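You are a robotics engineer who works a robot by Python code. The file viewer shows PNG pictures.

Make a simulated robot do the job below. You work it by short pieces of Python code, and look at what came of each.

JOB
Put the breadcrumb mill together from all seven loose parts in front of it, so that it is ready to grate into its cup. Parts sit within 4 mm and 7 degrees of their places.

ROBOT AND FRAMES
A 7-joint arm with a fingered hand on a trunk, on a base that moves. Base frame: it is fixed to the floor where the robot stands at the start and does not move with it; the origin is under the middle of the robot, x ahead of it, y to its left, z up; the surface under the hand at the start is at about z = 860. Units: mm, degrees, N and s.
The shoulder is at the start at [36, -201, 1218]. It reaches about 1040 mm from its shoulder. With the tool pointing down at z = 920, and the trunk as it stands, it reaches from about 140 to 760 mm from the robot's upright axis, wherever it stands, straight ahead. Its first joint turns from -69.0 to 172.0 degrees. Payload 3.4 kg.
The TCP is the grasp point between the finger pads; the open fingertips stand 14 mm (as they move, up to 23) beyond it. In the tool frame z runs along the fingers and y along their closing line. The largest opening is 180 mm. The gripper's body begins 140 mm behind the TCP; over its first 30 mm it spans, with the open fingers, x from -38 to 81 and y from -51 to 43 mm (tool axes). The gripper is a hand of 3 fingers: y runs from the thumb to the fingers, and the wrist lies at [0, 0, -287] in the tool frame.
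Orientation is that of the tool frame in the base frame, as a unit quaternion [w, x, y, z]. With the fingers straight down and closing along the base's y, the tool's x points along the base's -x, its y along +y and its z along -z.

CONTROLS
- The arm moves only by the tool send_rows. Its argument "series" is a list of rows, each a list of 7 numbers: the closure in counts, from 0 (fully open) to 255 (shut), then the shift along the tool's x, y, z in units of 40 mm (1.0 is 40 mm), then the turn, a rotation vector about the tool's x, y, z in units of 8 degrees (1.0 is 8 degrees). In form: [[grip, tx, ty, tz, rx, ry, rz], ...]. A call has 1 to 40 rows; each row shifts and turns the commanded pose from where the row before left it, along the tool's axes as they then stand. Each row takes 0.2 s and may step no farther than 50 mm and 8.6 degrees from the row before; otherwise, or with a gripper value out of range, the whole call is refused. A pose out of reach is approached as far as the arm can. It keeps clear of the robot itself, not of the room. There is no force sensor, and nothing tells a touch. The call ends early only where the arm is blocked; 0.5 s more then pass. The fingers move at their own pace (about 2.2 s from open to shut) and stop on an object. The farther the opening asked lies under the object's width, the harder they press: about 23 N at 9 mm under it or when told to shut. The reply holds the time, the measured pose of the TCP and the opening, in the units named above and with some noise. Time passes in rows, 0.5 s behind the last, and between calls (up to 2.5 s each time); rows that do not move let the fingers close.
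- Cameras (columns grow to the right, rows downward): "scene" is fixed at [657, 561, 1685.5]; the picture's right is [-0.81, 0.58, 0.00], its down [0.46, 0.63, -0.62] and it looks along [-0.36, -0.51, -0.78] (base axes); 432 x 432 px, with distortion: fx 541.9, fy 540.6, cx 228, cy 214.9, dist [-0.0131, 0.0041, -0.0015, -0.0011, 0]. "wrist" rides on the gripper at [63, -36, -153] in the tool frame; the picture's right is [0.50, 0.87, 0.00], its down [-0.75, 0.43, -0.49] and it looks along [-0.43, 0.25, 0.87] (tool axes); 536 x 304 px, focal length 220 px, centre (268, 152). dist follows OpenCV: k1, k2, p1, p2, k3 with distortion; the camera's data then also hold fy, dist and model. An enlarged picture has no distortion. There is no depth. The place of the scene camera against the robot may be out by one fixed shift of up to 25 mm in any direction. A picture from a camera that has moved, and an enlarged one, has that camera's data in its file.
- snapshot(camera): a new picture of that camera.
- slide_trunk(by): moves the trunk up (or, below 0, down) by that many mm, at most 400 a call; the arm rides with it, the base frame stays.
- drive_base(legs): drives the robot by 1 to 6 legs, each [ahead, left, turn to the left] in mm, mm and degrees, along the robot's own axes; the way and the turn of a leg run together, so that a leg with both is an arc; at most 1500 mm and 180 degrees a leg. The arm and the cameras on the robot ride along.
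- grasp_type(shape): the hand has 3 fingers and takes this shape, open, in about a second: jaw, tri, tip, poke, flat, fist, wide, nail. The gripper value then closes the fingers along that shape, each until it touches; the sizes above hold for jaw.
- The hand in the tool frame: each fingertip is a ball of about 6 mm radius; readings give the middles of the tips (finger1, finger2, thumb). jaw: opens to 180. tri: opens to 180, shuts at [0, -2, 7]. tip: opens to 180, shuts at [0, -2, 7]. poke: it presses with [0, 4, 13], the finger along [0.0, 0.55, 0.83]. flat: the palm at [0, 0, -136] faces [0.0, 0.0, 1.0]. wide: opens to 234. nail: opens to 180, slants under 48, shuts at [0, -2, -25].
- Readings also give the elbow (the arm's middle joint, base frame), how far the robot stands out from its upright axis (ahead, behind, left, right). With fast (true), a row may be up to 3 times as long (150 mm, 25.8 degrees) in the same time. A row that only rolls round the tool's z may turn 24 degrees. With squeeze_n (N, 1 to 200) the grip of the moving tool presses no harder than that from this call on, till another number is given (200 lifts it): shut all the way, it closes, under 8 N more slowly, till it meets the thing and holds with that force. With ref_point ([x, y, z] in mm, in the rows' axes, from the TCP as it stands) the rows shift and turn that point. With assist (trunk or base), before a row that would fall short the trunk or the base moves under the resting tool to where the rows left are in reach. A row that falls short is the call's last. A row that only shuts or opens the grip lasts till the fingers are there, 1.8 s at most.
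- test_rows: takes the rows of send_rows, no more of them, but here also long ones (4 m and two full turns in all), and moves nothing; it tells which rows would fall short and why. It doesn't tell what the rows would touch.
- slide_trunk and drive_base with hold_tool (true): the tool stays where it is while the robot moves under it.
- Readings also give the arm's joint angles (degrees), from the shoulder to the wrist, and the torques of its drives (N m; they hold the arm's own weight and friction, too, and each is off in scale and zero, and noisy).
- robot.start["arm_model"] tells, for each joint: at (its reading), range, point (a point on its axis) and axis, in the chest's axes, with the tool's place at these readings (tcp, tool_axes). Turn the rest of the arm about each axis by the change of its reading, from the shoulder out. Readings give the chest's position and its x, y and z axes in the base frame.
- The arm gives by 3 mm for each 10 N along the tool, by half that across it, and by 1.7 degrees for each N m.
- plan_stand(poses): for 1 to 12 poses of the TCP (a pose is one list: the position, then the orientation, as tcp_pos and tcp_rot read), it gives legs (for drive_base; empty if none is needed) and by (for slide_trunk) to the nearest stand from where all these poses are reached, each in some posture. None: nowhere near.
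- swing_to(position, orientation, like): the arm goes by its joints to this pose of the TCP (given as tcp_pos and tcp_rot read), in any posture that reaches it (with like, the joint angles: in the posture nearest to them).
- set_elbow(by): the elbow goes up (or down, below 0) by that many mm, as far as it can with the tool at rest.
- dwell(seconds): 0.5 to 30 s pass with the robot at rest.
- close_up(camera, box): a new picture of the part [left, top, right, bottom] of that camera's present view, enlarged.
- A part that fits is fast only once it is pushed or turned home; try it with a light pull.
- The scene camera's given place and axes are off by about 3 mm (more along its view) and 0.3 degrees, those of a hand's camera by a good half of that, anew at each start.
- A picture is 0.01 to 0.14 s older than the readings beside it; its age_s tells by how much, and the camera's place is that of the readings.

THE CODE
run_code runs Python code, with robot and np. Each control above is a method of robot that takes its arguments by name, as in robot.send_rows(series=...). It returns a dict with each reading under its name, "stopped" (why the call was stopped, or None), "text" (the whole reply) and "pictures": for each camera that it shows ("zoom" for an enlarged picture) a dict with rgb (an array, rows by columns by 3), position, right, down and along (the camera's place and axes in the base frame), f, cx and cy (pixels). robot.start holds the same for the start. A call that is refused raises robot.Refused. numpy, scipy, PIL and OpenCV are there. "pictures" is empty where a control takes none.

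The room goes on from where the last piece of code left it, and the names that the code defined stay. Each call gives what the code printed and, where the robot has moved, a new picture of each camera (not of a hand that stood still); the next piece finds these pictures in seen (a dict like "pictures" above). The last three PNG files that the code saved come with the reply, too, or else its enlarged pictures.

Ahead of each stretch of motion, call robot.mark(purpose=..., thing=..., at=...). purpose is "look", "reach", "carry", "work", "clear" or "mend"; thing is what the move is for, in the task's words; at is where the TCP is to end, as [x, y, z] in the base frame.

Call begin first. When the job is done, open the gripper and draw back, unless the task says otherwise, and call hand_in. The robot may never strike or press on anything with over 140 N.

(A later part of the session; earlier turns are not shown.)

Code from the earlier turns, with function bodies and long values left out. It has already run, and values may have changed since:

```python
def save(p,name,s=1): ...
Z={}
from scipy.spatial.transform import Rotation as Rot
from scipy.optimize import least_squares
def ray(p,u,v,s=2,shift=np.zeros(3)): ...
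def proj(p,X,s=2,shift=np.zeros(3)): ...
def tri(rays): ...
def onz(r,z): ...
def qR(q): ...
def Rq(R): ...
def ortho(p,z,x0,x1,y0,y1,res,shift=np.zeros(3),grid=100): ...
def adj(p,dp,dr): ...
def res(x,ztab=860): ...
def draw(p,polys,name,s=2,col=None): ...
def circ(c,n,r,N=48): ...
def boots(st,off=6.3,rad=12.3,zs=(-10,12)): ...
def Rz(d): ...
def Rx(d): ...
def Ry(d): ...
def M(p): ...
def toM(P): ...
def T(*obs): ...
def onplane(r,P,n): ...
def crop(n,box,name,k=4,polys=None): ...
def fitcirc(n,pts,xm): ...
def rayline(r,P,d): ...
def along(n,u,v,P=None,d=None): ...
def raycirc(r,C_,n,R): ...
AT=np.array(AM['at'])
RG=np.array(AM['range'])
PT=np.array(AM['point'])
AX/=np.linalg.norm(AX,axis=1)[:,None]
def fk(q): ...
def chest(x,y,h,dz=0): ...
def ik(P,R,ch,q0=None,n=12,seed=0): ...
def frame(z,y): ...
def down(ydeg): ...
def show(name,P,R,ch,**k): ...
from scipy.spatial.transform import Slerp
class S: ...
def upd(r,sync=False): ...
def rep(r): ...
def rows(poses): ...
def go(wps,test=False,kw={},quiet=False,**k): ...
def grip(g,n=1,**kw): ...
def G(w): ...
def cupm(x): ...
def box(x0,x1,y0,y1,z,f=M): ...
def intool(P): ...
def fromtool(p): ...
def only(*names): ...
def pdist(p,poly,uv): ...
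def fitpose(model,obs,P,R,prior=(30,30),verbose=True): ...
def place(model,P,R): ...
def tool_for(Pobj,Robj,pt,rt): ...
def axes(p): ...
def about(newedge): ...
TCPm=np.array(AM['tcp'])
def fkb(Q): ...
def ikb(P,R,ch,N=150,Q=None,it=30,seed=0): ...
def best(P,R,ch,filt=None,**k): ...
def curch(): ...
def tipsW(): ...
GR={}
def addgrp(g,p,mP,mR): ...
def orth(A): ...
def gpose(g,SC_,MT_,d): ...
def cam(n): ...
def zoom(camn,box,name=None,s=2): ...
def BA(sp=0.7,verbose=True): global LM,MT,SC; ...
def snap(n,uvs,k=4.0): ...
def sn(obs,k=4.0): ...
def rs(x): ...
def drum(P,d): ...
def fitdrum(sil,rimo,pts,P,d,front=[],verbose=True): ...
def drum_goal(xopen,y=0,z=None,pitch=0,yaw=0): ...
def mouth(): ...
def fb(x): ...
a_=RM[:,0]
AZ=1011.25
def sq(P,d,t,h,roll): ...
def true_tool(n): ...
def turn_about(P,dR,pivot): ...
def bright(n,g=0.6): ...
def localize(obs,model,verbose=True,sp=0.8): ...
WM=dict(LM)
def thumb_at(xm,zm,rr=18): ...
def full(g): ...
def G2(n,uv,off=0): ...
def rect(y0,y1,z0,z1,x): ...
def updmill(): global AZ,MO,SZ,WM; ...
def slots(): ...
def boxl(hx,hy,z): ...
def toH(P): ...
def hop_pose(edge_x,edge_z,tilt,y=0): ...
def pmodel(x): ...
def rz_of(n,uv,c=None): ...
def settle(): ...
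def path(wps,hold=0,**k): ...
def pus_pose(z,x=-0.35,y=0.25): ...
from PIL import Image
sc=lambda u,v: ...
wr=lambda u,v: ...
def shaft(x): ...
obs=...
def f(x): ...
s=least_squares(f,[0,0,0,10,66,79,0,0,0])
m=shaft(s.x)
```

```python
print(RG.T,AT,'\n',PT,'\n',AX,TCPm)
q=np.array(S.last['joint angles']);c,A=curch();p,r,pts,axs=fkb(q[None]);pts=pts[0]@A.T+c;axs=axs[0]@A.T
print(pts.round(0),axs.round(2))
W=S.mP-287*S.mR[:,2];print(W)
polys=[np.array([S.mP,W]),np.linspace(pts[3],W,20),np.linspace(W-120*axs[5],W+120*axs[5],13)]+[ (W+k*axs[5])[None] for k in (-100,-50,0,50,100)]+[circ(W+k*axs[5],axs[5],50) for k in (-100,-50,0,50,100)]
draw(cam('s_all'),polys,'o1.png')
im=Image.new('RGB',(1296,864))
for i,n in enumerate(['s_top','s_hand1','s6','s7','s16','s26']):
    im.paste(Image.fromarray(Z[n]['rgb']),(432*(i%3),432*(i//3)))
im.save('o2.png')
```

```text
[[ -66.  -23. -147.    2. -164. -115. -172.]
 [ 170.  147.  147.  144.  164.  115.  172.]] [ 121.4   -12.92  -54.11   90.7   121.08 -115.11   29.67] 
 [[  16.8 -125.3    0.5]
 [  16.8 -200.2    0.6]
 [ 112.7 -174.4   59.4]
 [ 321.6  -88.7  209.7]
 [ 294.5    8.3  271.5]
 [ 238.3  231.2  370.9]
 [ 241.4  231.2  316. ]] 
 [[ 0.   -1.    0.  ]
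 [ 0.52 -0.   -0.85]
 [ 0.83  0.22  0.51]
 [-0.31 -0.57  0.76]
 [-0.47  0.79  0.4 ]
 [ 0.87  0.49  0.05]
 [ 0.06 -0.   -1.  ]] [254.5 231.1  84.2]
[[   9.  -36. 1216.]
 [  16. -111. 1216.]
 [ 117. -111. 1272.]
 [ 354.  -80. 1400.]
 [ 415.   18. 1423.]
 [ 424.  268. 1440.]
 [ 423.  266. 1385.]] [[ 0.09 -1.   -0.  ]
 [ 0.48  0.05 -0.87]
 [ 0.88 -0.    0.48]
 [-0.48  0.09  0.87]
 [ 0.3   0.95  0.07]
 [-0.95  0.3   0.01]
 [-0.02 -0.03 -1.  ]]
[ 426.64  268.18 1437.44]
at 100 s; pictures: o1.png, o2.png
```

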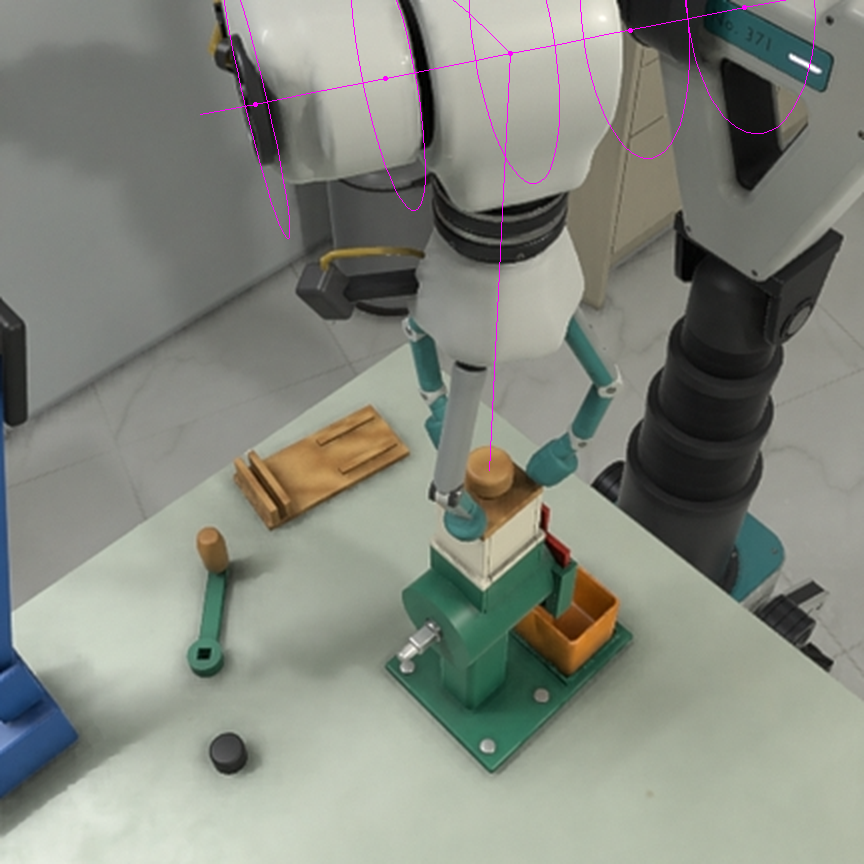

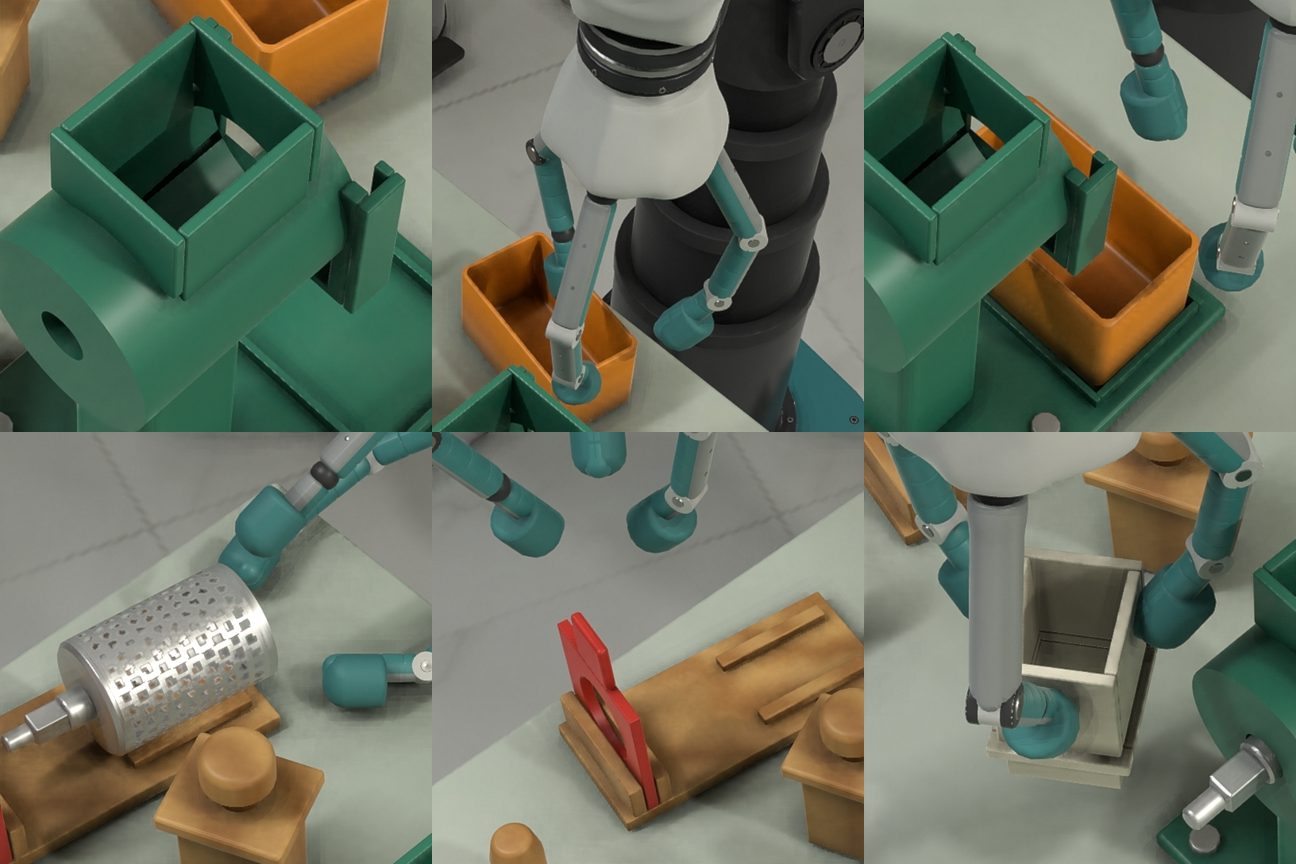

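```python
st=robot.start
p0=dict(st['pictures']['scene'])
for k in ('position','right','down','along'): p0[k]=cam('s_all')[k]
c0=np.array(st['chest position']);A0=np.array(st['chest axes']).T
p,r,pts,axs=fkb(np.array(st['joint angles'])[None]);pts=pts[0]@A0.T+c0;axs=axs[0]@A0.T
W=pts[5]
polys=[np.linspace(pts[3],W,20),np.linspace(pts[1],pts[3],20),np.linspace(W-120*axs[5],W+120*axs[5],13)]+[ (W+k*axs[5])[None] for k in (-100,-50,0,50,100)]
draw(p0,polys,'o1.png')
lev=[np.linspace([733,75,935],[610,60,1250],12)]
draw(cam('s_seal'),lev,'o2.png');draw(cam('w_seal'),lev,'o3.png')
```

```text
at 100 s; pictures: o1.png, o2.png, o3.png
```

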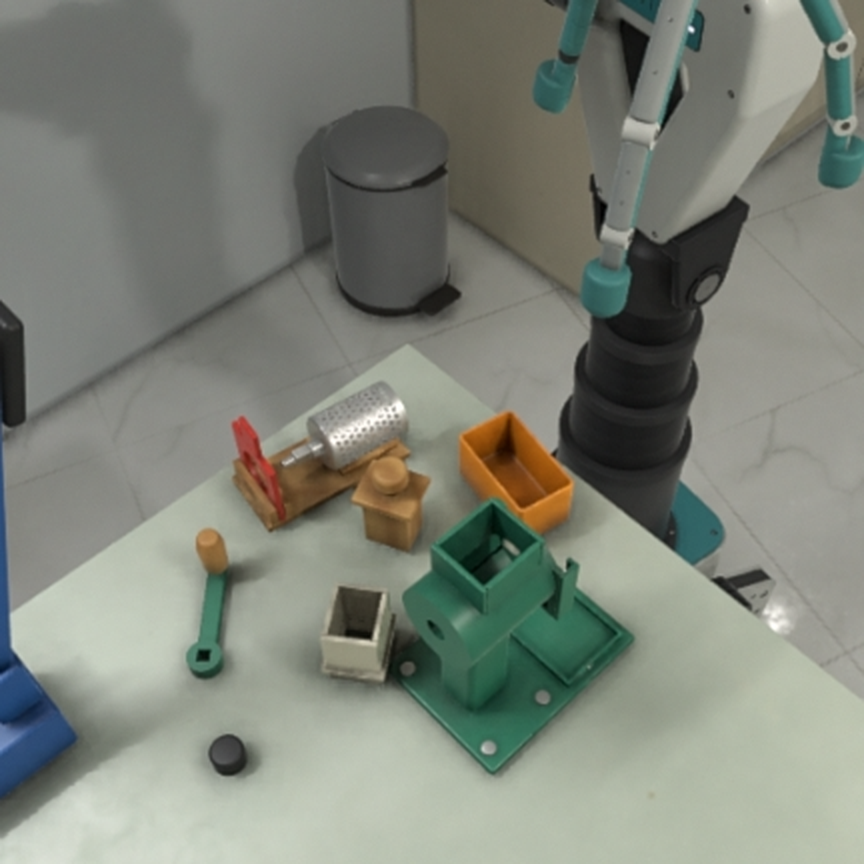

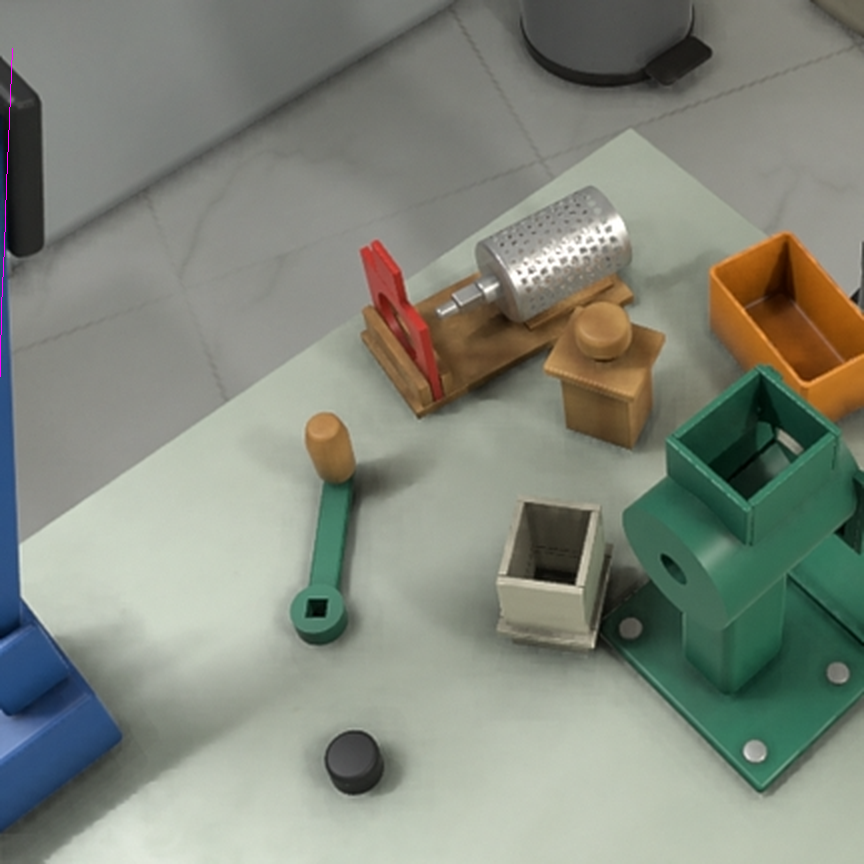

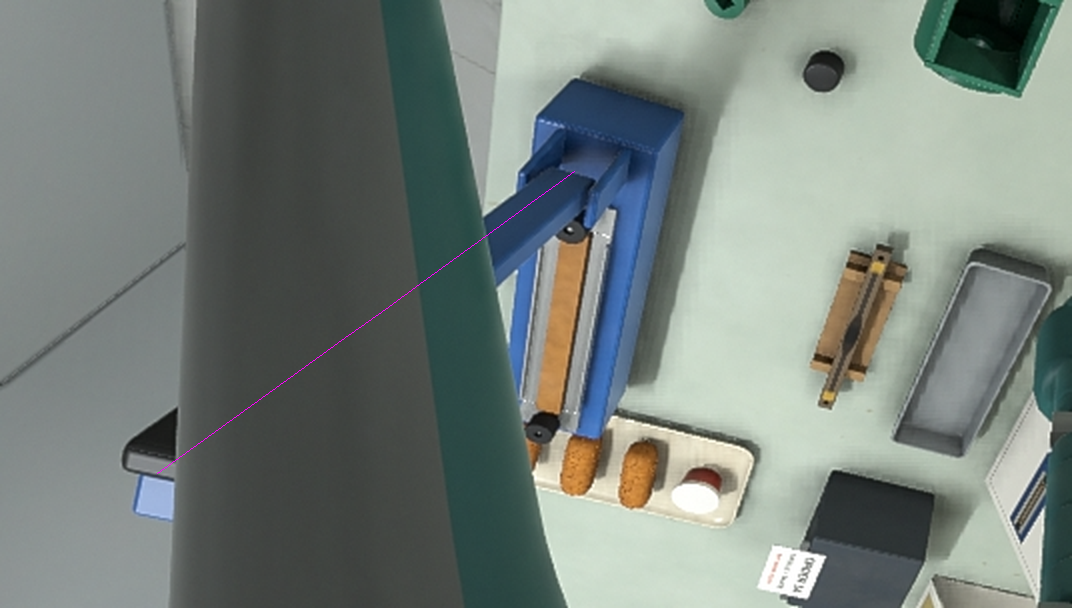

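```python
zoom('wrist',[0,0,536,304],'w42')
pts_=np.array([[610,60,1250],[630,62,1200],[670,68,1100]])
for n in Z:
    c=cam(n)
    try:
        uv=proj(c,pts_,1);d=(pts_-c['position'])@c['along'];h,w=c['rgb'].shape[:2]
        ins=(uv[:,0]>0)&(uv[:,0]<w)&(uv[:,1]>0)&(uv[:,1]<h)&(d>0)
        if ins.any(): print(n,ins,c['position'].round(0),uv.round(0).tolist())
    except Exception as e: pass
```

```text
s_seal [ True  True False] [ 661.  557. 1671.] [[6.0, 24.0], [3.0, 84.0], [-2.0, 190.0]]
w_seal [ True  True  True] [ 219.  194. 1441.] [[79.0, 237.0], [137.0, 194.0], [216.0, 139.0]]
s_all [ True  True False] [ 661.  557. 1671.] [[3.0, 145.0], [1.0, 184.0], [-2.0, 253.0]]
at 100 s; pictures: z_w42.png
```

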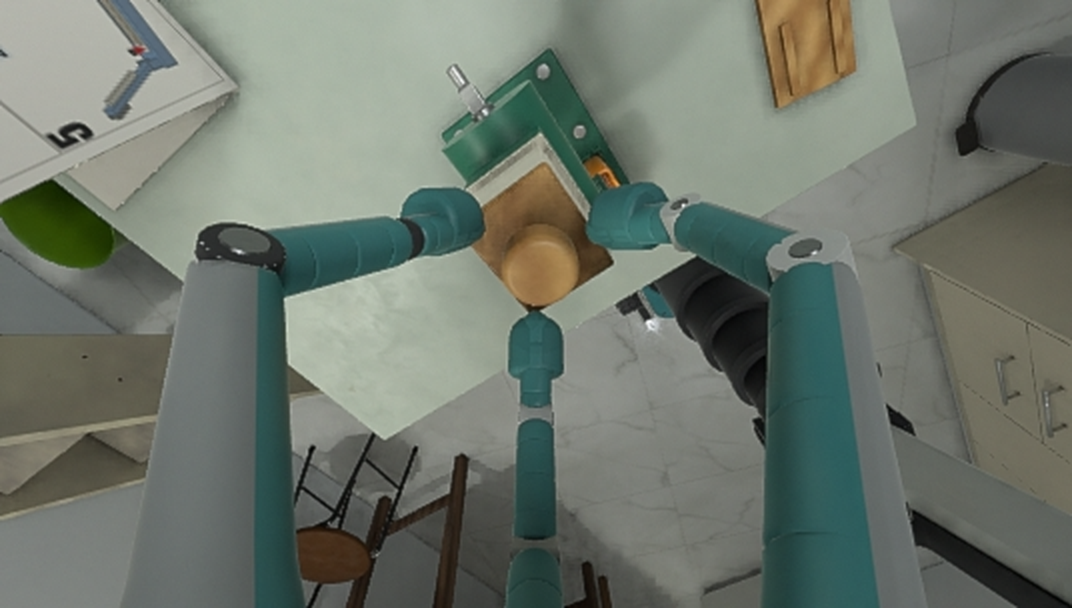

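```python
cs,cw=cam('s_seal'),cam('w_seal')
# sealer base: near top corner (+y side) in both views
for uv in [(578,79),(683,110),(650,155),(537,115),(603,437)]: print(uv,[onz(ray(cw,*uv),z).round(0) for z in (861,905)])
print(onz(ray(cs,122,737),861))
def f(x):
    xs,z,w,yaw,y0,xl,zl=x;R=Rz(yaw);o=np.array([733,y0,0])
    P=lambda a,b,c:R@np.array([a,b,c])+o
    return np.r_[proj(cs,P(xs,w/2,z),2)-(40,97),proj(cw,P(xs,-w/2,z),2)-(122,457),proj(cs,P(xl,w/2,zl),2)-(44,247),(yaw-8.3)*2,(y0-75)*1]
s=least_squares(f,[-130,1230,30,8.3,75,-100,1150]);print(s.x.round(1),s.fun.round(1))
xs,z,w,yaw,y0,xl,zl=s.x;R=Rz(yaw);o=np.array([733,y0,0])
for a,b,c in [(xs,w/2,z),(xs,-w/2,z),(xl,w/2,zl)]: print((R@np.array([a,b,c])+o).round(0))
for uv in [(135,513),(137,478)]: print(onplane(ray(cw,*uv),o+R@[0,-15,0],R[:,1]).round(0))
for uv in [(20,620),(14,400),(8,260)]: print(onplane(ray(cs,*uv),o+R@[0,15,0],R[:,1]).round(0))
```

```text
(578, 79) [array([719.,  37., 861.]), array([681.,  49., 905.])]
(683, 110) [array([706., 115., 861.]), array([669., 121., 905.])]
(650, 155) [array([761., 105., 861.]), array([720., 112., 905.])]
(537, 115) [array([768.,  18., 861.]), array([726.,  31., 905.])]
(603, 437) [array([1123.,  166.,  861.]), array([1054.,  168.,  905.])]
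[702.27 112.37 861.  ]
[-120.8 1245.2   38.1    6.7   78.6  -99.9 1177.7] [-0.9 -0.4 -0.3 -1.  -0.   0.  -3.3  3.6]
[ 611.   84. 1245.]
[ 615.   46. 1245.]
[ 632.   86. 1178.]
[ 643.   53. 1248.]
[ 625.   51. 1245.]
[712.  91. 968.]
[ 668.   86. 1105.]
[ 645.   83. 1177.]
at 100 s; pictures: none, as the robot has not moved
```

```python
LV=[]
for z in np.r_[np.arange(930,1245,15),1248]:
    xb=627+(1245-z)*.315;yc=66+(xb-627)*.12
    for dx in (0,23):
        for dy in (-15,0,15): LV.append([xb+dx,yc+dy,z])
for z in np.linspace(1178,1245,6):
    for dy in (-20,0,20): LV.append([613+(1245-z)*.315,66+dy,z])
LV=np.array(LV)
def dcap(X,A,B,r):
    d=B-A;t=np.clip(((X[None]-A[:,None])*d[:,None]).sum(2)/(d*d).sum(1)[:,None],0,1)
    return np.linalg.norm(X[None]-A[:,None]-t[...,None]*d[:,None],axis=2).min(1)-r
def dcyl(X,A,u,l0,l1,r):
    v=X[None]-A[:,None];t=(v*u[:,None]).sum(2);rad=np.linalg.norm(v-t[...,None]*u[:,None],axis=2)
    a=np.maximum(l0-t,t-l1);b=rad-r
    return (np.hypot(np.maximum(a,0),np.maximum(b,0))+np.minimum(np.maximum(a,b),0)).min(1)
def clear(Q,ch,X=None,parts=False):
    X=LV if X is None else X
    c,A=ch;p,r,pts,axs=fkb(np.atleast_2d(Q));pts=pts@A.T+c;axs=axs@A.T;p=p@A.T+c;r=A@r
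    W=pts[:,5];u=axs[:,5];f=axs[:,4];E=pts[:,3];tp=lambda v:p+r@np.array(v,float)
    d=np.stack([dcyl(X,W,u,-108,-35,42),dcyl(X,W,u,-35,46,52),dcap(X,W-70*u,W-130*f-40*u,42),dcap(X,W-130*f,pts[:,4],50),dcap(X,pts[:,4],E,65),dcap(X,E,pts[:,2],65),
      dcap(X,tp([0,0,-165]),W,45),dcap(X,tp([63,-36,-160]),tp([20,-11,-175]),25)]+[dcap(X,tp([72*np.cos(a),72*np.sin(a),-75]),tp([40*np.cos(a),40*np.sin(a),-150]),12) for a in np.radians([30,150,270])],1)
    return d if parts else d.min(1)
def lean(deg,az): return Rot.from_rotvec(np.radians(deg)*np.array([-np.sin(np.radians(az)),np.cos(np.radians(az)),0])).as_matrix()
ch=curch()
for ld,az in [(0,0),(7,90),(7,135),(7,180),(10,180),(10,135)]:
    R=lean(ld,az)@down(235);Q,m,pts=ikb([590,113,876],R,ch,N=300)
    d=clear(Q,ch)
    for fam in (1,-1):
        k=np.where((np.sign(Q[:,5])==fam)&(m>6))[0]
        if len(k): i=k[d[k].argmax()];print(ld,az,fam,Q[i].round(0),m[i].round(0),d[i].round(0),pts[i,3].round(0),clear(Q[i],ch,parts=True).round(0))
```

```text
0 0 1 [  69.   16.  -54.   68. -123.  106.  -10.] 9.0 -29.0 [ 374. -161. 1081.] [[-29.   7. -28.  93. 166. 281.   9.  10.  73. 130.  86.]]
0 0 -1 [  72.   20.  -69.   90.   70. -103. -166.] 6.0 -3.0 [ 376. -178. 1094.] [[ 75.  -3.  75.  62. 175. 287.   9.  10.  73. 130.  86.]]
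7 90 1 [  74.   14.  -62.   64. -122.  107.   -8.] 8.0 -26.0 [ 385. -141. 1108.] [[-23.  35. -26.  86. 138. 254.  33.  23.  72. 135.  99.]]
7 90 -1 [  73.   15.  -70.   86.   66. -109. -166.] 6.0 14.0 [ 380. -147. 1093.] [[ 94.  14.  82.  50. 157. 265.  33.  23.  72. 135.  99.]]
7 135 1 [  70.   16.  -57.   73. -128.  107.   -6.] 8.0 -23.0 [ 376. -156. 1084.] [[-22.  47. -23. 107. 160. 276.  43.  27.  85. 146. 104.]]
7 135 -1 [  72.   18.  -71.   92.   63. -106. -163.] 9.0 27.0 [ 376. -169. 1089.] [[111.  30. 101.  67. 176. 283.  43.  27.  85. 146. 104.]]
7 180 1 [  66.   18.  -53.   78. -128.  105.   -6.] 10.0 -16.0 [ 366. -176. 1066.] [[-16.  38. -13. 121. 184. 301.  40.  25.  90. 149. 100.]]
7 180 -1 [ 115.   16. -128.   98.  101.  -56. -156.] 16.0 25.0 [ 380. -160. 1336.] [[111.  31.  88.  46. 150. 259.  40.  25.  90. 149. 100.]]
10 180 1 [  67.   20.  -56.   81. -127.  102.   -4.] 13.0 -5.0 [ 366. -187. 1072.] [[ -5.  53.  -1. 130. 189. 306.  54.  32.  95. 157. 107.]]
10 180 -1 [  68.   22.  -68.  100.   58. -102. -162.] 10.0 32.0 [ 362. -196. 1068.] [[129.  47. 123.  96. 207. 315.  54.  32.  95. 157. 107.]]
10 135 1 [ 101.   16. -112.   72.  -86.   77.    4.] 35.0 -8.0 [ 397. -156. 1259.] [[ -8.  62.  -8.  86. 115. 231.  58.  36.  89. 153. 112.]]
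10 135 -1 [  73.   18.  -73.   94.   62. -106. -161.] 9.0 36.0 [ 378. -168. 1094.] [[126.  44. 111.  70. 175. 279.  58.  36.  89. 153. 112.]]
at 100 s; pictures: none, as the robot has not moved
```

```python
TB=np.array([[x,y,862] for x in range(300,1000,40) for y in range(0,600,40)]+[[x,y,903] for x in range(700,1000,30) for y in list(range(30,170,30))+list(range(300,480,30))])
OB=np.r_[LV,TB]
Rins=frame(-a_,[0,0,-1]);Pins=M([66,0,1010])
def survey(P,R,ch,tag,N=200):
    Q,m,pts=ikb(P,R,ch,N=N)
    if not len(Q): print(tag,'none');return
    d=clear(Q,ch,OB)
    for fam in (1,-1):
        k=np.where((np.sign(Q[:,5])==fam))[0]
        if len(k):
            sc_=np.minimum(d[k]/4,m[k]);i=k[sc_.argmax()];print(tag,fam,Q[i].round(0),'m',m[i].round(0),'d',d[i].round(0),pts[i,3].round(0))
for x,y,h,dz in [(520,-380,98,0),(520,-380,98,150),(600,-370,98,0),(600,-370,98,150),(700,-350,98,0),(700,-350,98,150)]:
    ch=chest(x,y,h,dz);print('---',x,y,h,dz)
    survey(Pins,Rins,ch,'ins')
    survey([612,195,878],down(240),ch,'cap0')
    survey([612,195,878],lean(10,90)@down(270),ch,'cap10')
    survey([590,113,876],lean(7,135)@down(235),ch,'crank')
```

```text
--- 520 -380 98 0
ins 1 [  92.   41. -132.   72.   32.   71. -134.] m 15.0 d 28.0 [ 902.   19. 1189.]
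ins -1 [ 57.  41. -49.  72. 148. -71.  96.] m 16.0 d 54.0 [ 909.  -26. 1056.]
cap0 1 [ 105.   42. -116.   90.  -80.   72.   83.] m 31.0 d 9.0 [ 903.   16. 1268.]
cap0 -1 [-57. 147.  43. 112. 106. -55. -79.] m 0.0 d -1.0 [ 861.    9. 1364.]
cap10 1 [ 113.   33. -135.   80.  -58.   69.   39.] m 12.0 d 34.0 [ 856.   30. 1310.]
cap10 -1 [ 115.   33. -127.  100.  115.  -68. -119.] m 20.0 d 43.0 [ 858.   25. 1324.]
crank 1 [ 109.   37. -122.   99.  -77.   73.   98.] m 25.0 d -36.0 [ 877.   25. 1293.]
crank -1 [  61.   38.  -61.  121.   77. -114.  -62.] m 1.0 d -34.0 [ 889.   -9. 1064.]
--- 520 -380 98 150
ins 1 [  73.   29. -134.   48.   38.   82. -141.] m 13.0 d 37.0 [ 834.   23. 1231.]
ins -1 [ 51.  29. -45.  48. 141. -82.  81.] m 23.0 d 54.0 [ 839.  -21. 1154.]
cap0 1 [  94.   36. -124.   82.  -83.   57.   82.] m 23.0 d 13.0 [ 868.   37. 1357.]
cap0 -1 [ 108.   26. -146.  104.   94.  -40.  -72.] m 1.0 d 3.0 [ 815.   49. 1436.]
cap10 1 [  95.   30. -131.   71.  -65.   61.   38.] m 16.0 d 41.0 [ 836.   49. 1359.]
cap10 -1 [  94.   33. -122.   93.   99.  -63. -117.] m 25.0 d 48.0 [ 852.   43. 1355.]
crank 1 [ 106.   22. -147.   91.  -69.   46.   95.] m 0.0 d -25.0 [ 790.   57. 1427.]
crank -1 [ 110.   20. -147.  113.   95.  -42.  -57.] m 0.0 d -36.0 [ 778.   55. 1451.]
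--- 600 -370 98 0
ins 1 [  93.   34. -134.   77.   40.   63. -139.] m 13.0 d 34.0 [ 944.   48. 1199.]
ins -1 [ 58.  36. -51.  76. 145. -62.  99.] m 19.0 d 55.0 [ 957.   -3. 1046.]
cap0 1 [ 104.   32. -115.   87.  -79.   72.   90.] m 32.0 d 23.0 [ 922.   53. 1272.]
cap0 -1 [  69.   33.  -69.  109.   73. -103.  -72.] m 12.0 d 2.0 [ 933.   30. 1091.]
cap10 1 [ 104.   28. -119.   77.  -66.   76.   49.] m 28.0 d 46.0 [ 899.   61. 1269.]
cap10 -1 [ 109.   27. -118.   98.  112.  -71. -111.] m 29.0 d 49.0 [ 896.   56. 1299.]
crank 1 [ 103.   28. -113.   94.  -79.   78.  105.] m 34.0 d -26.0 [ 897.   62. 1268.]
crank -1 [ 86.  32. -90. 117.  88. -94. -53.] m 21.0 d -35.0 [ 924.   54. 1175.]
--- 600 -370 98 150
ins 1 [  72.   26. -127.   53.   35.   72. -141.] m 20.0 d 37.0 [ 890.   38. 1224.]
ins -1 [ 43.  18. -25.  57. 119. -80.  90.] m 35.0 d 61.0 [ 862.  -35. 1103.]
cap0 1 [  95.   25. -126.   79.  -80.   56.   88.] m 21.0 d 25.0 [ 883.   69. 1360.]
cap0 -1 [  78.   33. -102.  101.   73.  -73.  -70.] m 42.0 d -0.0 [ 929.   43. 1276.]
cap10 1 [  91.   23. -124.   68.  -69.   64.   45.] m 23.0 d 50.0 [ 869.   70. 1337.]
cap10 -1 [ 100.   19. -132.   90.  110.  -54. -114.] m 15.0 d 51.0 [ 844.   75. 1391.]
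crank 1 [ 106.   11. -147.   87.  -62.   45.   98.] m 0.0 d -21.0 [ 794.   74. 1428.]
crank -1 [ 111.    6. -147.  108.  105.  -38.  -55.] m 0.0 d -32.0 [ 764.   66. 1463.]
--- 700 -350 98 0
ins 1 [  95.   25. -135.   81.   50.   56. -145.] m 12.0 d 42.0 [ 984.   88. 1208.]
ins -1 [ 60.  29. -57.  79. 142. -51. 100.] m 22.0 d 57.0 [1010.   36. 1042.]
cap0 1 [ 100.   20. -110.   81.  -80.   74.   97.] m 37.0 d 38.0 [ 942.   94. 1256.]
cap0 -1 [ 100.   22. -106.  104.   93.  -75.  -61.] m 40.0 d 1.0 [ 955.   93. 1254.]
cap10 1 [ 82.  19. -82.  70. -92.  96.  60.] m 19.0 d 53.0 [ 934.   91. 1153.]
cap10 -1 [ 118.    7. -131.   91.  131.  -59. -113.] m 16.0 d 51.0 [ 867.   71. 1360.]
crank 1 [ 100.   14. -110.   86.  -78.   79.  112.] m 36.0 d -14.0 [ 907.   97. 1256.]
crank -1 [ 82.  18. -86. 109.  86. -98. -46.] m 17.0 d -27.0 [ 931.   91. 1151.]
--- 700 -350 98 150
ins 1 [  77.   16. -135.   58.   48.   65. -148.] m 12.0 d 45.0 [ 931.   76. 1242.]
ins -1 [ 43.  11. -30.  60. 116. -71.  92.] m 34.0 d 60.0 [ 917.  -18. 1092.]
cap0 1 [  87.   16. -114.   73.  -88.   64.   96.] m 33.0 d 37.0 [ 918.   95. 1319.]
cap0 -1 [  97.   13. -127.   96.   90.  -54.  -60.] m 20.0 d 1.0 [ 899.   99. 1375.]
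cap10 1 [ 77.  15. -97.  61. -90.  78.  54.] m 37.0 d 53.0 [ 914.   83. 1261.]
cap10 -1 [ 100.    6. -132.   84.  116.  -53. -109.] m 15.0 d 48.0 [ 858.   97. 1391.]
crank 1 [  85.   12. -112.   78.  -89.   72.  110.] m 35.0 d -16.0 [ 889.   94. 1304.]
crank -1 [ 107.   -2. -138.  100.  107.  -45.  -51.] m 9.0 d -32.0 [ 806.   83. 1435.]
at 100 s; pictures: none, as the robot has not moved
```

```python
res=[]
for (x,y,h) in [(-38.8,88.7,5.5),(-38.8,200,5.5),(-60,300,5.5),(-150,88.7,5.5),(-120,200,5.5),(-80,100,30),(-100,200,30),(-80,400,5.5)]:
  for dz in (0,180):
    ch=chest(x,y,h,dz);o=[]
    for ld,az in [(6,180),(8,175),(8,145)]:
        R=lean(ld,az)@down(235);Q,m,pts=ikb([590,113,876],R,ch,N=120)
        if not len(Q): o.append('none');continue
        d=clear(Q,ch);k=np.where((Q[:,5]>0)&(m>6))[0]
        if len(k): i=k[d[k].argmax()];o.append((int(d[i]),Q[i].round(0).astype(int).tolist()))
    print(x,y,h,dz,o)
```

```text
-38.8 88.7 5.5 0 [(-19, [73, 22, -64, 75, -118, 98, -3]), (-11, [68, 20, -56, 78, -126, 103, -5]), (-16, [69, 17, -57, 75, -128, 106, -5])]
-38.8 88.7 5.5 180 [(-10, [45, 10, -36, 69, -153, 95, -21]), (-2, [44, 10, -35, 71, -156, 95, -21]), (-13, [50, 11, -46, 66, -150, 94, -16])]
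-38.8 200 5.5 0 [(-14, [61, 31, -45, 84, -126, 106, -14]), (-7, [58, 29, -40, 87, -132, 109, -16]), (-16, [79, 35, -74, 82, -111, 95, -5])]
-38.8 200 5.5 180 [(-1, [39, 19, -26, 77, -152, 97, -30]), (3, [38, 19, -27, 79, -153, 96, -29]), (-5, [40, 18, -30, 77, -155, 99, -27])]
-60 300 5.5 0 [(-3, [54, 35, -31, 82, -132, 109, -29]), (2, [53, 35, -30, 85, -134, 109, -28]), (-6, [63, 40, -48, 82, -125, 104, -22])]
-60 300 5.5 180 [(22, [34, -11, 30, 84, 158, 101, -78]), (27, [33, -13, 31, 87, 156, 99, -80]), (30, [34, -13, 29, 86, 153, 99, -78])]
-150 88.7 5.5 0 [(-1, [69, 4, -31, 47, -152, 101, -30]), (3, [68, 5, -32, 51, -152, 101, -29]), (-2, [71, 2, -34, 45, -154, 102, -29])]
-150 88.7 5.5 180 [(22, [56, -15, 23, 40, 153, 83, -52]), (27, [53, -16, 20, 45, 153, 83, -52]), (23, [57, -16, 20, 37, 149, 83, -48])]
-120 200 5.5 0 [(2, [61, 17, -28, 66, -147, 109, -32]), (7, [60, 18, -28, 69, -147, 108, -31]), (-6, [73, 24, -56, 63, -126, 99, -21])]
-120 200 5.5 180 [(22, [45, -15, 29, 66, 151, 92, -68]), (27, [42, -14, 25, 68, 155, 92, -66]), (30, [44, -14, 24, 65, 150, 92, -64])]
-80 100 30 0 [(-19, [53, 48, -36, 88, -123, 105, -4]), (-11, [50, 46, -31, 90, -128, 108, -5]), (-17, [56, 46, -39, 87, -126, 109, -3])]
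-80 100 30 180 [(22, [33, -12, 40, 92, 152, 101, -66]), (27, [30, -9, 34, 93, 157, 102, -62]), (30, [31, -10, 33, 91, 152, 102, -61])]
-100 200 30 0 [(17, [125, -7, 138, 109, 70, 39, -106]), (24, [127, -7, 140, 111, 72, 35, -108]), (30, [124, -11, 137, 109, 68, 38, -101])]
-100 200 30 180 [(22, [43, -15, 63, 95, 140, 95, -88]), (27, [41, -16, 62, 96, 142, 94, -87]), (30, [30, -2, 39, 92, 158, 103, -68])]
-80 400 5.5 0 [(14, [53, 41, -26, 76, -131, 106, -40]), (26, [49, 38, -18, 79, -138, 109, -43]), (6, [55, 41, -30, 77, -134, 107, -38])]
-80 400 5.5 180 [(22, [46, -13, 54, 80, 143, 94, -97]), (27, [44, -13, 53, 82, 146, 93, -97]), (30, [43, -13, 49, 81, 143, 92, -94])]
at 100 s; pictures: none, as the robot has not moved
```

```python
ML=np.array([M([x,y,z]) for x in (-40,-28,0,28,48) for y in (-32,0,32) for z in (980,1040,1080,1125)]+[M([0,0,1155]),M([80,0,1010]),M([60,0,1010])])
RK=np.array([[x,y,880] for x in range(330,490,30) for y in (-40,0,40)]+[[541,42,918]])
def swing_eval(qa,qb,ch,n=25):
    Q=np.linspace(qa,qb,n);c,A=ch;p,r,pts,axs=fkb(Q);p=p@A.T+c;r=A@r
    dev=dcap(p[:,None][:,0],p[:1],p[-1:],0) if False else None
    d=p[-1]-p[0];t=np.clip((p-p[0])@d/(d@d),0,1);dev=np.linalg.norm(p-p[0]-t[:,None]*d,axis=1).max()
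    X=np.r_[LV,ML,RK]
    cl=np.minimum(clear(Q,ch,X),dcap(X,p+r[:,:,2]*5,p-r[:,:,2]*75,45))
    return dev,min(p[0,2],p[-1,2])-p[:,2].min(),cl[1:].min(),np.linalg.norm(np.diff(p,axis=0),axis=1).sum(),p
q0=np.array(S.last['joint angles'])
def follow(q,poses,ch):
    out=[]
    for P,R in poses:
        Q,m,pts=ikb(P,R,ch,Q=q,it=8)
        if not len(Q): return out+[None]
        q=Q[0];out.append(q)
    return out
def lin(P0,R0,P1,R1,n=12):
    sl=Slerp([0,1],Rot.from_matrix([R0,R1]));return [(np.array(P0)*(1-t)+np.array(P1)*t,sl(t).as_matrix()) for t in np.linspace(0,1,n+1)[1:]]
c_,A_=curch()
for dz in (0,150):
  ch=(c_+[0,0,dz],A_)
  for PA,tl in [((419,258,1200+dz),0),((400,230,1230),25),((400,230,1250),45),((430,130,1100),0),((430,130,1100),25),((450,110,1020),0),((450,130,1020),20)]:
    RA=lean(tl,245)@S.R
    qa=follow(q0,lin(S.P+[0,0,dz],S.R,PA,RA),ch)[-1]
    if qa is None: print(dz,PA,'unreach');continue
    o=[]
    for PB,tb in [((500,110,1000),8),((480,110,1000),25),((400,90,1000),8)]:
        RB=lean(tb,200)@down(355);Q,m,pts=ikb(PB,RB,ch,N=80);k=np.where((Q[:,5]<0)&(m>8))[0]
        if not len(k): continue
        i=k[np.abs(Q[k]-qa)[:,:6].sum(1).argmin()];e=swing_eval(qa,Q[i],ch)
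        o.append((PB,tb,Q[i].round(0).astype(int).tolist(),np.round(e[:4]).astype(int).tolist()))
    print(dz,PA,tl,qa.round(0))
    for x in o: print('     ',x)
```

```text
0 (419, 258, 1200) 0 [125.   4. -96.  68. -58. 101.  37.]
      ((500, 110, 1000), 8, [124, 28, -115, 118, 103, -67, 93], [298, 0, 13, 1077])
      ((480, 110, 1000), 25, [76, 35, -70, 136, 62, -103, 102], [304, 0, 7, 1097])
      ((400, 90, 1000), 8, [145, 23, -131, 136, 110, -48, 101], [280, 0, -35, 969])
0 (400, 230, 1230) 25 [126.  25. -88.  96. -64.  80.  47.]
      ((500, 110, 1000), 8, [124, 28, -115, 118, 103, -67, 93], [269, 0, 34, 1041])
      ((480, 110, 1000), 25, [76, 35, -70, 136, 62, -103, 102], [283, 0, 28, 1067])
      ((400, 90, 1000), 8, [145, 23, -131, 136, 110, -48, 101], [263, 0, -36, 940])
0 (400, 230, 1250) 45 [122.  38. -84. 111. -72.  63.  52.]
      ((500, 110, 1000), 8, [124, 28, -115, 118, 103, -67, 93], [233, 0, 41, 989])
      ((480, 110, 1000), 25, [76, 35, -70, 136, 62, -103, 102], [257, 0, 40, 1031])
      ((400, 90, 1000), 8, [145, 23, -131, 136, 110, -48, 101], [238, 0, -43, 895])
0 (430, 130, 1100) 0 [ 119.   24. -100.   92.  -65.   92.   38.]
      ((500, 110, 1000), 8, [124, 28, -115, 118, 103, -67, 93], [370, 0, -30, 1047])
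      ((480, 110, 1000), 25, [76, 35, -70, 136, 62, -103, 102], [382, 0, -42, 1082])
      ((400, 90, 1000), 8, [145, 23, -131, 136, 110, -48, 101], [354, 0, -38, 956])
0 (430, 130, 1100) 25 [116.  43. -95. 111. -73.  72.  41.]
      ((500, 110, 1000), 8, [124, 28, -115, 118, 103, -67, 93], [338, 0, -23, 980])
      ((480, 110, 1000), 25, [76, 35, -70, 136, 62, -103, 102], [356, 0, -32, 1018])
      ((400, 90, 1000), 8, [145, 23, -131, 136, 110, -48, 101], [331, 0, -35, 905])
0 (450, 110, 1020) 0 [ 114.   27. -105.   94.  -71.   86.   36.]
      ((500, 110, 1000), 8, [124, 28, -115, 118, 103, -67, 93], [397, 0, -41, 1015])
      ((480, 110, 1000), 25, [76, 35, -70, 136, 62, -103, 102], [417, 0, -40, 1066])
      ((400, 90, 1000), 8, [145, 23, -131, 136, 110, -48, 101], [383, 0, -34, 932])
0 (450, 130, 1020) 20 [ 111.   39. -101.  108.  -78.   69.   40.]
      ((500, 110, 1000), 8, [124, 28, -115, 118, 103, -67, 93], [365, 0, -34, 956])
      ((480, 110, 1000), 25, [76, 35, -70, 136, 62, -103, 102], [391, 0, -37, 1012])
      ((400, 90, 1000), 8, [145, 23, -131, 136, 110, -48, 101], [354, 0, -42, 882])
150 (419, 258, 1350) 0 [125.   4. -96.  68. -58. 101.  37.]
      ((500, 110, 1000), 8, [119, 19, -135, 118, 89, -46, 103], [226, 0, 8, 951])
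      ((480, 110, 1000), 25, [114, 27, -138, 132, 46, -53, 133], [189, 0, -27, 730])
      ((400, 90, 1000), 8, [117, 26, -132, 136, 74, -54, 119], [212, 0, -37, 862])
150 (400, 230, 1230) 25 [116.  27. -96. 108. -77.  67.  53.]
      ((500, 110, 1000), 8, [115, 22, -130, 118, 86, -52, 102], [219, 0, 11, 891])
      ((480, 110, 1000), 25, [114, 27, -138, 132, 46, -53, 133], [182, 0, -40, 710])
      ((400, 90, 1000), 8, [117, 26, -132, 136, 74, -54, 119], [218, 0, -40, 816])
150 (400, 230, 1250) 45 [114.  40. -94. 122. -90.  50.  60.]
      ((500, 110, 1000), 8, [103, 29, -115, 117, 80, -66, 100], [207, 0, 40, 918])
      ((480, 110, 1000), 25, [114, 27, -138, 132, 46, -53, 133], [172, 0, -36, 706])
      ((400, 90, 1000), 8, [107, 32, -121, 135, 72, -65, 116], [205, 0, -36, 850])
150 (430, 130, 1100) 0 [ 109.   24. -108.   97.  -76.   79.   42.]
      ((500, 110, 1000), 8, [103, 29, -115, 117, 80, -66, 100], [336, 0, -25, 948])
      ((480, 110, 1000), 25, [114, 27, -138, 132, 46, -53, 133], [261, 0, -37, 701])
      ((400, 90, 1000), 8, [107, 32, -121, 135, 72, -65, 116], [314, 0, -38, 868])
150 (430, 130, 1100) 25 [ 106.   43. -105.  115.  -89.   58.   45.]
      ((500, 110, 1000), 8, [103, 29, -115, 117, 80, -66, 100], [304, 0, -21, 880])
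      ((480, 110, 1000), 25, [101, 34, -123, 132, 47, -65, 122], [264, 0, -17, 746])
      ((400, 90, 1000), 8, [107, 32, -121, 135, 72, -65, 116], [292, 0, -31, 825])
150 (450, 110, 1020) 0 [ 103.   25. -113.   95.  -81.   73.   39.]
      ((500, 110, 1000), 8, [103, 29, -115, 117, 80, -66, 100], [360, 0, -40, 913])
      ((480, 110, 1000), 25, [101, 34, -123, 132, 47, -65, 122], [310, 0, -33, 758])
      ((400, 90, 1000), 8, [107, 32, -121, 135, 72, -65, 116], [342, 0, -34, 845])
150 (450, 130, 1020) 20 [ 101.   37. -110.  107.  -92.   56.   43.]
      ((500, 110, 1000), 8, [103, 29, -115, 117, 80, -66, 100], [328, 0, -38, 856])
      ((480, 110, 1000), 25, [101, 34, -123, 132, 47, -65, 122], [288, 0, -32, 725])
      ((400, 90, 1000), 8, [107, 32, -121, 135, 72, -65, 116], [317, 0, -35, 805])
at 100 s; pictures: none, as the robot has not moved
```

```python
for dz in (0,150):
  ch=(c_+[0,0,dz],A_)
  for ld in (8,10,12):
    o=[]
    for az in (180,200,215,235,255):
        R=lean(ld,az)@down(235)
        qs=follow(q0,lin(S.P+[0,0,dz],S.R,[470,130,1100],R)+lin([470,130,1100],R,[590,113,876],R),ch);q=qs[-1]
        if q is None: o.append('x');continue
        Q,m,pts=ikb([590,113,876],R,ch,N=100);k=np.where((Q[:,5]>0)&(m>8))[0];d=clear(Q[k],ch)
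        o.append((az,int(clear(q,ch)[0]),int(d.min()),int(d.max())))
    print(dz,ld,o,q.round(0),clear(q,ch,parts=True).round(0))
```

```text
0 8 [(180, -20, -20, -13), (200, -20, -20, -12), (215, -18, -19, -16), (235, -20, -20, -12), (255, -17, -17, -12)] [  96.   26. -104.   73.  -81.   71.   -5.] [[-17.  -2. -15.  94. 176. 284.  13.  10.  80. 133.  79.]]
0 10 [(180, -12, -13, -5), (200, -13, -14, -6), (215, -14, -16, -7), (235, -12, -13, -3), (255, -10, -10, -3)] [  95.   28. -103.   74.  -81.   70.   -5.] [[-10.   2.  -6. 102. 186. 294.  15.  12.  82. 135.  78.]]
0 12 [(180, -3, -5, 1), (200, -7, -8, 0), (215, -10, -11, 1), (235, -4, -4, 9), (255, -1, -2, 4)] [  94.   29. -102.   75.  -81.   68.   -6.] [[ -2.   2.   3. 110. 196. 303.  19.  13.  84. 136.  78.]]
150 8 [(180, -19, -19, -4), (200, -20, -20, 0), (215, -19, -20, 4), (235, -17, -17, 4), (255, -14, -14, -3)] [  84.   22. -108.   64.  -84.   59.   -9.] [[-15.  -2. -12.  82. 161. 268.  13.  10.  80. 133.  79.]]
150 10 [(180, -12, -12, 2), (200, -13, -14, 9), (215, -15, -16, 14), (235, -9, -9, 12), (255, -7, -7, 2)] [  83.   24. -108.   65.  -84.   58.   -9.] [[ -7.  -0.  -3.  89. 170. 277.  15.  12.  82. 135.  78.]]
150 12 [(180, -3, -5, 9), (200, -7, -7, 19), (215, -10, -11, 24), (235, -1, -1, 21), (255, 1, 1, 3)] [  83.   25. -107.   66.  -84.   56.  -10.] [[  1.   3.   7.  97. 180. 286.  19.  13.  84. 136.  78.]]
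at 100 s; pictures: none, as the robot has not moved
```

```python
from scipy.optimize import minimize
import time
Rg=lean(7,165)@down(355);Pg=np.array([590,113,876.]);Ppre=Pg-Rg[:,2]*110+[-15,0,0]
def ang(Ra,Rb): return np.degrees(Rot.from_matrix(Ra@Rb.T).magnitude())
def fkw(q,ch):
    c,A=ch;p,r,pts,axs=fkb(np.atleast_2d(q));return p[0]@A.T+c,A@r[0]
t0=time.time();outs=[]
for dz in (0,150):
  ch=(c_+[0,0,dz],A_)
  for PA,tl,az in [((419,258,1200+dz),0,0),((419,250,1230),35,250),((419,250,1230),55,250),((419,250,1250),70,250),((440,200,1200),55,240)]:
    RA=lean(tl,az)@S.R
    qa=follow(q0,lin(S.P+[0,0,dz],S.R,PA,RA),ch)[-1]
    if qa is None: continue
    def cost(qb):
        dev,sink,cl,L,p=swing_eval(qa,qb,ch,n=13);P,R=fkw(qb,ch)
        mg=np.minimum(qb-RG[:,0],RG[:,1]-qb).min()
        return L*.5+np.linalg.norm(P-Ppre)*.7+3*ang(R,Rg)+10*max(0,dev-170)+10*max(0,sink-30)+10*max(0,45-cl)+20*max(0,12-mg)+20*max(0,qb[5]+20)+.3*np.abs(qb-qa).sum()
    s=minimize(cost,[110,25,-120,110,80,-35,105],method='Nelder-Mead',options=dict(maxfev=500,adaptive=True,initial_simplex=np.array([110,25,-120,110,80,-35,105])+np.r_[np.zeros((1,7)),np.eye(7)*15]))
    e=swing_eval(qa,s.x,ch);P,R=fkw(s.x,ch)
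    print(dz,PA,tl,qa.round(0),'->',s.x.round(0),int(s.fun),np.round(e[:4]),P.round(0),R[:,2].round(2),int(ang(R,Rg)),int(time.time()-t0))
    outs.append((dz,PA,RA,qa,s.x))
```

```text
0 (419, 258, 1200) 0 [125.   4. -96.  68. -58. 101.  37.] -> [ 129.   36. -135.  126.   69.  -35.  104.] 905 [170.   0.  -2. 748.] [562. 116. 985.] [ 0.38  0.37 -0.85] 29 2
0 (419, 250, 1230) 35 [121.  29. -86.  99. -67.  70.  46.] -> [ 131.   31. -135.  121.   88.  -33.   92.] 590 [167.   0.  33. 791.] [564. 121. 981.] [ 0.29  0.36 -0.89] 25 3
0 (419, 250, 1230) 55 [114.  42. -84. 114. -77.  50.  50.] -> [ 132.   29. -135.  119.   97.  -36.   87.] 558 [149.   0.  36. 758.] [562. 116. 985.] [ 0.26  0.31 -0.91] 21 5
0 (419, 250, 1250) 70 [109.  48. -82. 121. -86.  35.  54.] -> [ 119.   27. -126.  110.   83.  -31.  106.] 611 [138.   0.  41. 647.] [606. 204. 977.] [ 0.31  0.47 -0.83] 33 7
0 (440, 200, 1200) 55 [117.  48. -88. 120. -86.  50.  53.] -> [ 116.   44. -119.  124.   78.  -43.   90.] 836 [170.   0.  13. 760.] [562. 116. 985.] [ 0.31  0.43 -0.85] 30 9
150 (419, 258, 1350) 0 [125.   4. -96.  68. -58. 101.  37.] -> [  98.   45. -132.  116.   21.  -22.  121.] 537 [120.   0.  44. 562.] [563. 116. 985.] [ 0.4   0.56 -0.73] 41 11
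150 (419, 250, 1230) 35 [112.  31. -95. 110. -81.  57.  52.] -> [ 110.   33. -135.  114.   71.  -28.   96.] 529 [134.   0.  30. 707.] [562. 116. 986.] [ 0.22  0.39 -0.89] 25 12
150 (419, 250, 1230) 55 [105.  43. -94. 121. -97.  38.  58.] -> [ 120.   31. -135.  120.   57.  -26.  136.] 586 [126.   0.  32. 546.] [ 568.  179. 1095.] [ 0.35  0.48 -0.8 ] 38 14
150 (419, 250, 1250) 70 [  98.   50.  -91.  127. -113.   25.   66.] -> [ 118.   26. -134.  113.   92.  -36.  107.] 547 [133.   0.  43. 663.] [ 549.  121. 1016.] [ 0.14  0.26 -0.95] 23 16
150 (440, 200, 1200) 55 [ 107.   48.  -98.  127. -111.   40.   65.] -> [ 114.   42. -130.  127.   68.  -42.   99.] 829 [170.   0.  13. 712.] [ 512.   80. 1032.] [ 0.24  0.31 -0.92] 21 18
at 100 s; pictures: none, as the robot has not moved
```

```python
t0=time.time()
for dz in (150,200):
  ch=(c_+[0,0,dz],A_);qa=q0
  for PB,zd,ty in [((540,120,1050),(.4,.56,-.73),355),((520,120,1080),(.4,.56,-.73),355),((520,110,1020),(.35,.5,-.8),355),((500,90,1050),(.35,.5,-.8),355),((520,110,1100),(.45,.6,-.66),355),((480,80,1000),(.3,.4,-.87),355),((520,120,1150),(.45,.7,-.55),355)]:
    zd=np.array(zd)/np.linalg.norm(zd);tl=np.degrees(np.arccos(-zd[2]));az=np.degrees(np.arctan2(-zd[1],-zd[0]))
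    RB=lean(tl,az)@down(ty);Q,m,pts=ikb(PB,RB,ch,N=120)
    E=np.array([swing_eval(qa,q,ch,n=15)[:4] for q in Q]);ok=(E[:,0]<205)
    fl=ok&(Q[:,5]<0)&(m>8);nf=ok&(Q[:,5]>0)
    o=''
    if fl.any():
        k=np.where(fl)[0];i=k[E[k,0].argmin()];o=f'{Q[i].round(0)} {E[i].round(0)} flipped n={fl.sum()}/{(Q[:,5]<0).sum()} clr {E[fl,2].min():.0f}..{E[fl,2].max():.0f}'
    print(dz,PB,int(tl),o,'| other',nf.sum(),E[nf,2].min().round(0) if nf.any() else None)
print(time.time()-t0)
```

```text
150 (540, 120, 1050) 43 [ 111.   45. -139.  125.   24.  -23.  134.] [ 92.   0.  24. 482.] flipped n=8/35 clr 12..48 | other 18 -27.0
150 (520, 120, 1080) 43 [ 108.   51. -129.  132.   36.  -32.  121.] [106.   0.  41. 555.] flipped n=7/32 clr 21..46 | other 19 -32.0
150 (520, 110, 1020) 37 [ 109.   45. -137.  127.   35.  -29.  124.] [105.   0.  21. 562.] flipped n=6/30 clr 21..47 | other 16 -40.0
150 (500, 90, 1050) 37 [ 109.   52. -131.  133.   43.  -34.  115.] [105.   0.  37. 603.] flipped n=6/29 clr 8..37 | other 15 -37.0
150 (520, 110, 1100) 48 [ 114.   53. -139.  132.   18.  -25.  136.] [ 75.   0.  31. 416.] flipped n=9/38 clr 18..48 | other 22 -22.0
150 (480, 80, 1000) 29 [ 104.   49. -131.  133.   45.  -41.  114.] [119.   0.  22. 665.] flipped n=6/22 clr 22..36 | other 18 -40.0
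150 (520, 120, 1150) 56 [ 116.   57. -138.  131.    9.  -18.  144.] [ 57.   0.  52. 326.] flipped n=6/32 clr 48..55 | other 23 -19.0
200 (540, 120, 1050) 43 [ 104.   44. -139.  120.   13.  -22.  140.] [103.   0.  23. 481.] flipped n=11/29 clr 9..46 | other 24 -15.0
200 (520, 120, 1080) 43 [ 107.   47. -138.  126.   18.  -26.  136.] [ 98.   0.  24. 471.] flipped n=10/37 clr 17..46 | other 23 -24.0
200 (520, 110, 1020) 37 [  95.   47. -128.  123.   31.  -32.  120.] [118.   0.  34. 608.] flipped n=8/30 clr 12..48 | other 20 -35.0
200 (500, 90, 1050) 37 [ 101.   51. -131.  130.   33.  -33.  118.] [101.   0.  34. 585.] flipped n=7/34 clr 0..40 | other 20 -34.0
200 (520, 110, 1100) 48 [ 105.   52. -137.  128.    8.  -25.  141.] [ 87.   0.  29. 418.] flipped n=11/36 clr 15..46 | other 23 -13.0
200 (480, 80, 1000) 29 [  97.   48. -131.  128.   36.  -39.  117.] [122.   0.  19. 650.] flipped n=7/26 clr 17..38 | other 17 -40.0
200 (520, 120, 1150) 56 [ 108.   56. -137.  126.   -8.  -16.  156.] [ 70.   0.  44. 323.] flipped n=12/36 clr 40..54 | other 26 -24.0
3.312584161758423
at 100 s; pictures: none, as the robot has not moved
```

```python
for dz in (0,100,150):
  ch=(c_+[0,0,dz],A_)
  for ld,az in [(7,150),(7,165),(7,180)]:
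    R=lean(ld,az)@down(355);o=[]
    for up in (0,50,100):
        P=Pg-R[:,2]*up+[-.25*up,0.1*up,0];Q,m,pts=ikb(P,R,ch,N=150);k=np.where((Q[:,5]<0)&(m>8)&(Q[:,0]>60))[0];d=clear(Q[k],ch)
        o.append((int(d.min()),int(d.max())))
        if up==0: i=k[m[k].argmax()];qq=Q[i]
    print(dz,ld,az,o,qq.round(0),clear(qq,ch,parts=True).round(0))
```

```text
0 7 150 [(29, 32), (35, 40), (47, 53)] [ 101.   21. -109.   96.   89.  -75.   85.] [[111.  29.  89.  47. 147. 254.  43. 109. 104.  88. 148.]]
0 7 165 [(30, 33), (37, 41), (49, 54)] [ 101.   22. -110.   97.   88.  -73.   85.] [[112.  31.  93.  52. 154. 262.  42. 109. 102.  89. 149.]]
0 7 180 [(30, 31), (37, 39), (50, 53)] [ 102.   23. -111.   98.   88.  -71.   85.] [[111.  30.  95.  57. 160. 269.  40. 107. 100.  90. 149.]]
100 7 150 [(28, 34), (33, 37), (45, 50)] [  89.   20. -109.   91.   78.  -72.   85.] [[111.  29.  86.  43. 143. 249.  43. 109. 104.  88. 148.]]
100 7 165 [(29, 32), (36, 42), (47, 52)] [  89.   21. -109.   93.   78.  -70.   86.] [[112.  31.  90.  49. 150. 257.  42. 109. 102.  89. 149.]]
100 7 180 [(29, 30), (36, 40), (48, 52)] [ 82.  24. -99.  93.  72. -75.  84.] [[111.  31.  99.  64. 168. 274.  40. 107. 100.  90. 149.]]
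150 7 150 [(26, 31), (32, 36), (44, 49)] [  80.   19. -104.   87.   71.  -74.   83.] [[112.  30.  90.  48. 148. 253.  43. 109. 104.  88. 148.]]
150 7 165 [(29, 32), (35, 39), (46, 54)] [  80.   21. -104.   88.   70.  -72.   84.] [[112.  31.  94.  54. 155. 260.  42. 109. 102.  89. 149.]]
150 7 180 [(29, 30), (35, 38), (47, 53)] [  80.   22. -104.   89.   70.  -70.   84.] [[111.  31.  96.  59. 162. 268.  40. 107. 100.  90. 149.]]
at 100 s; pictures: none, as the robot has not moved
```

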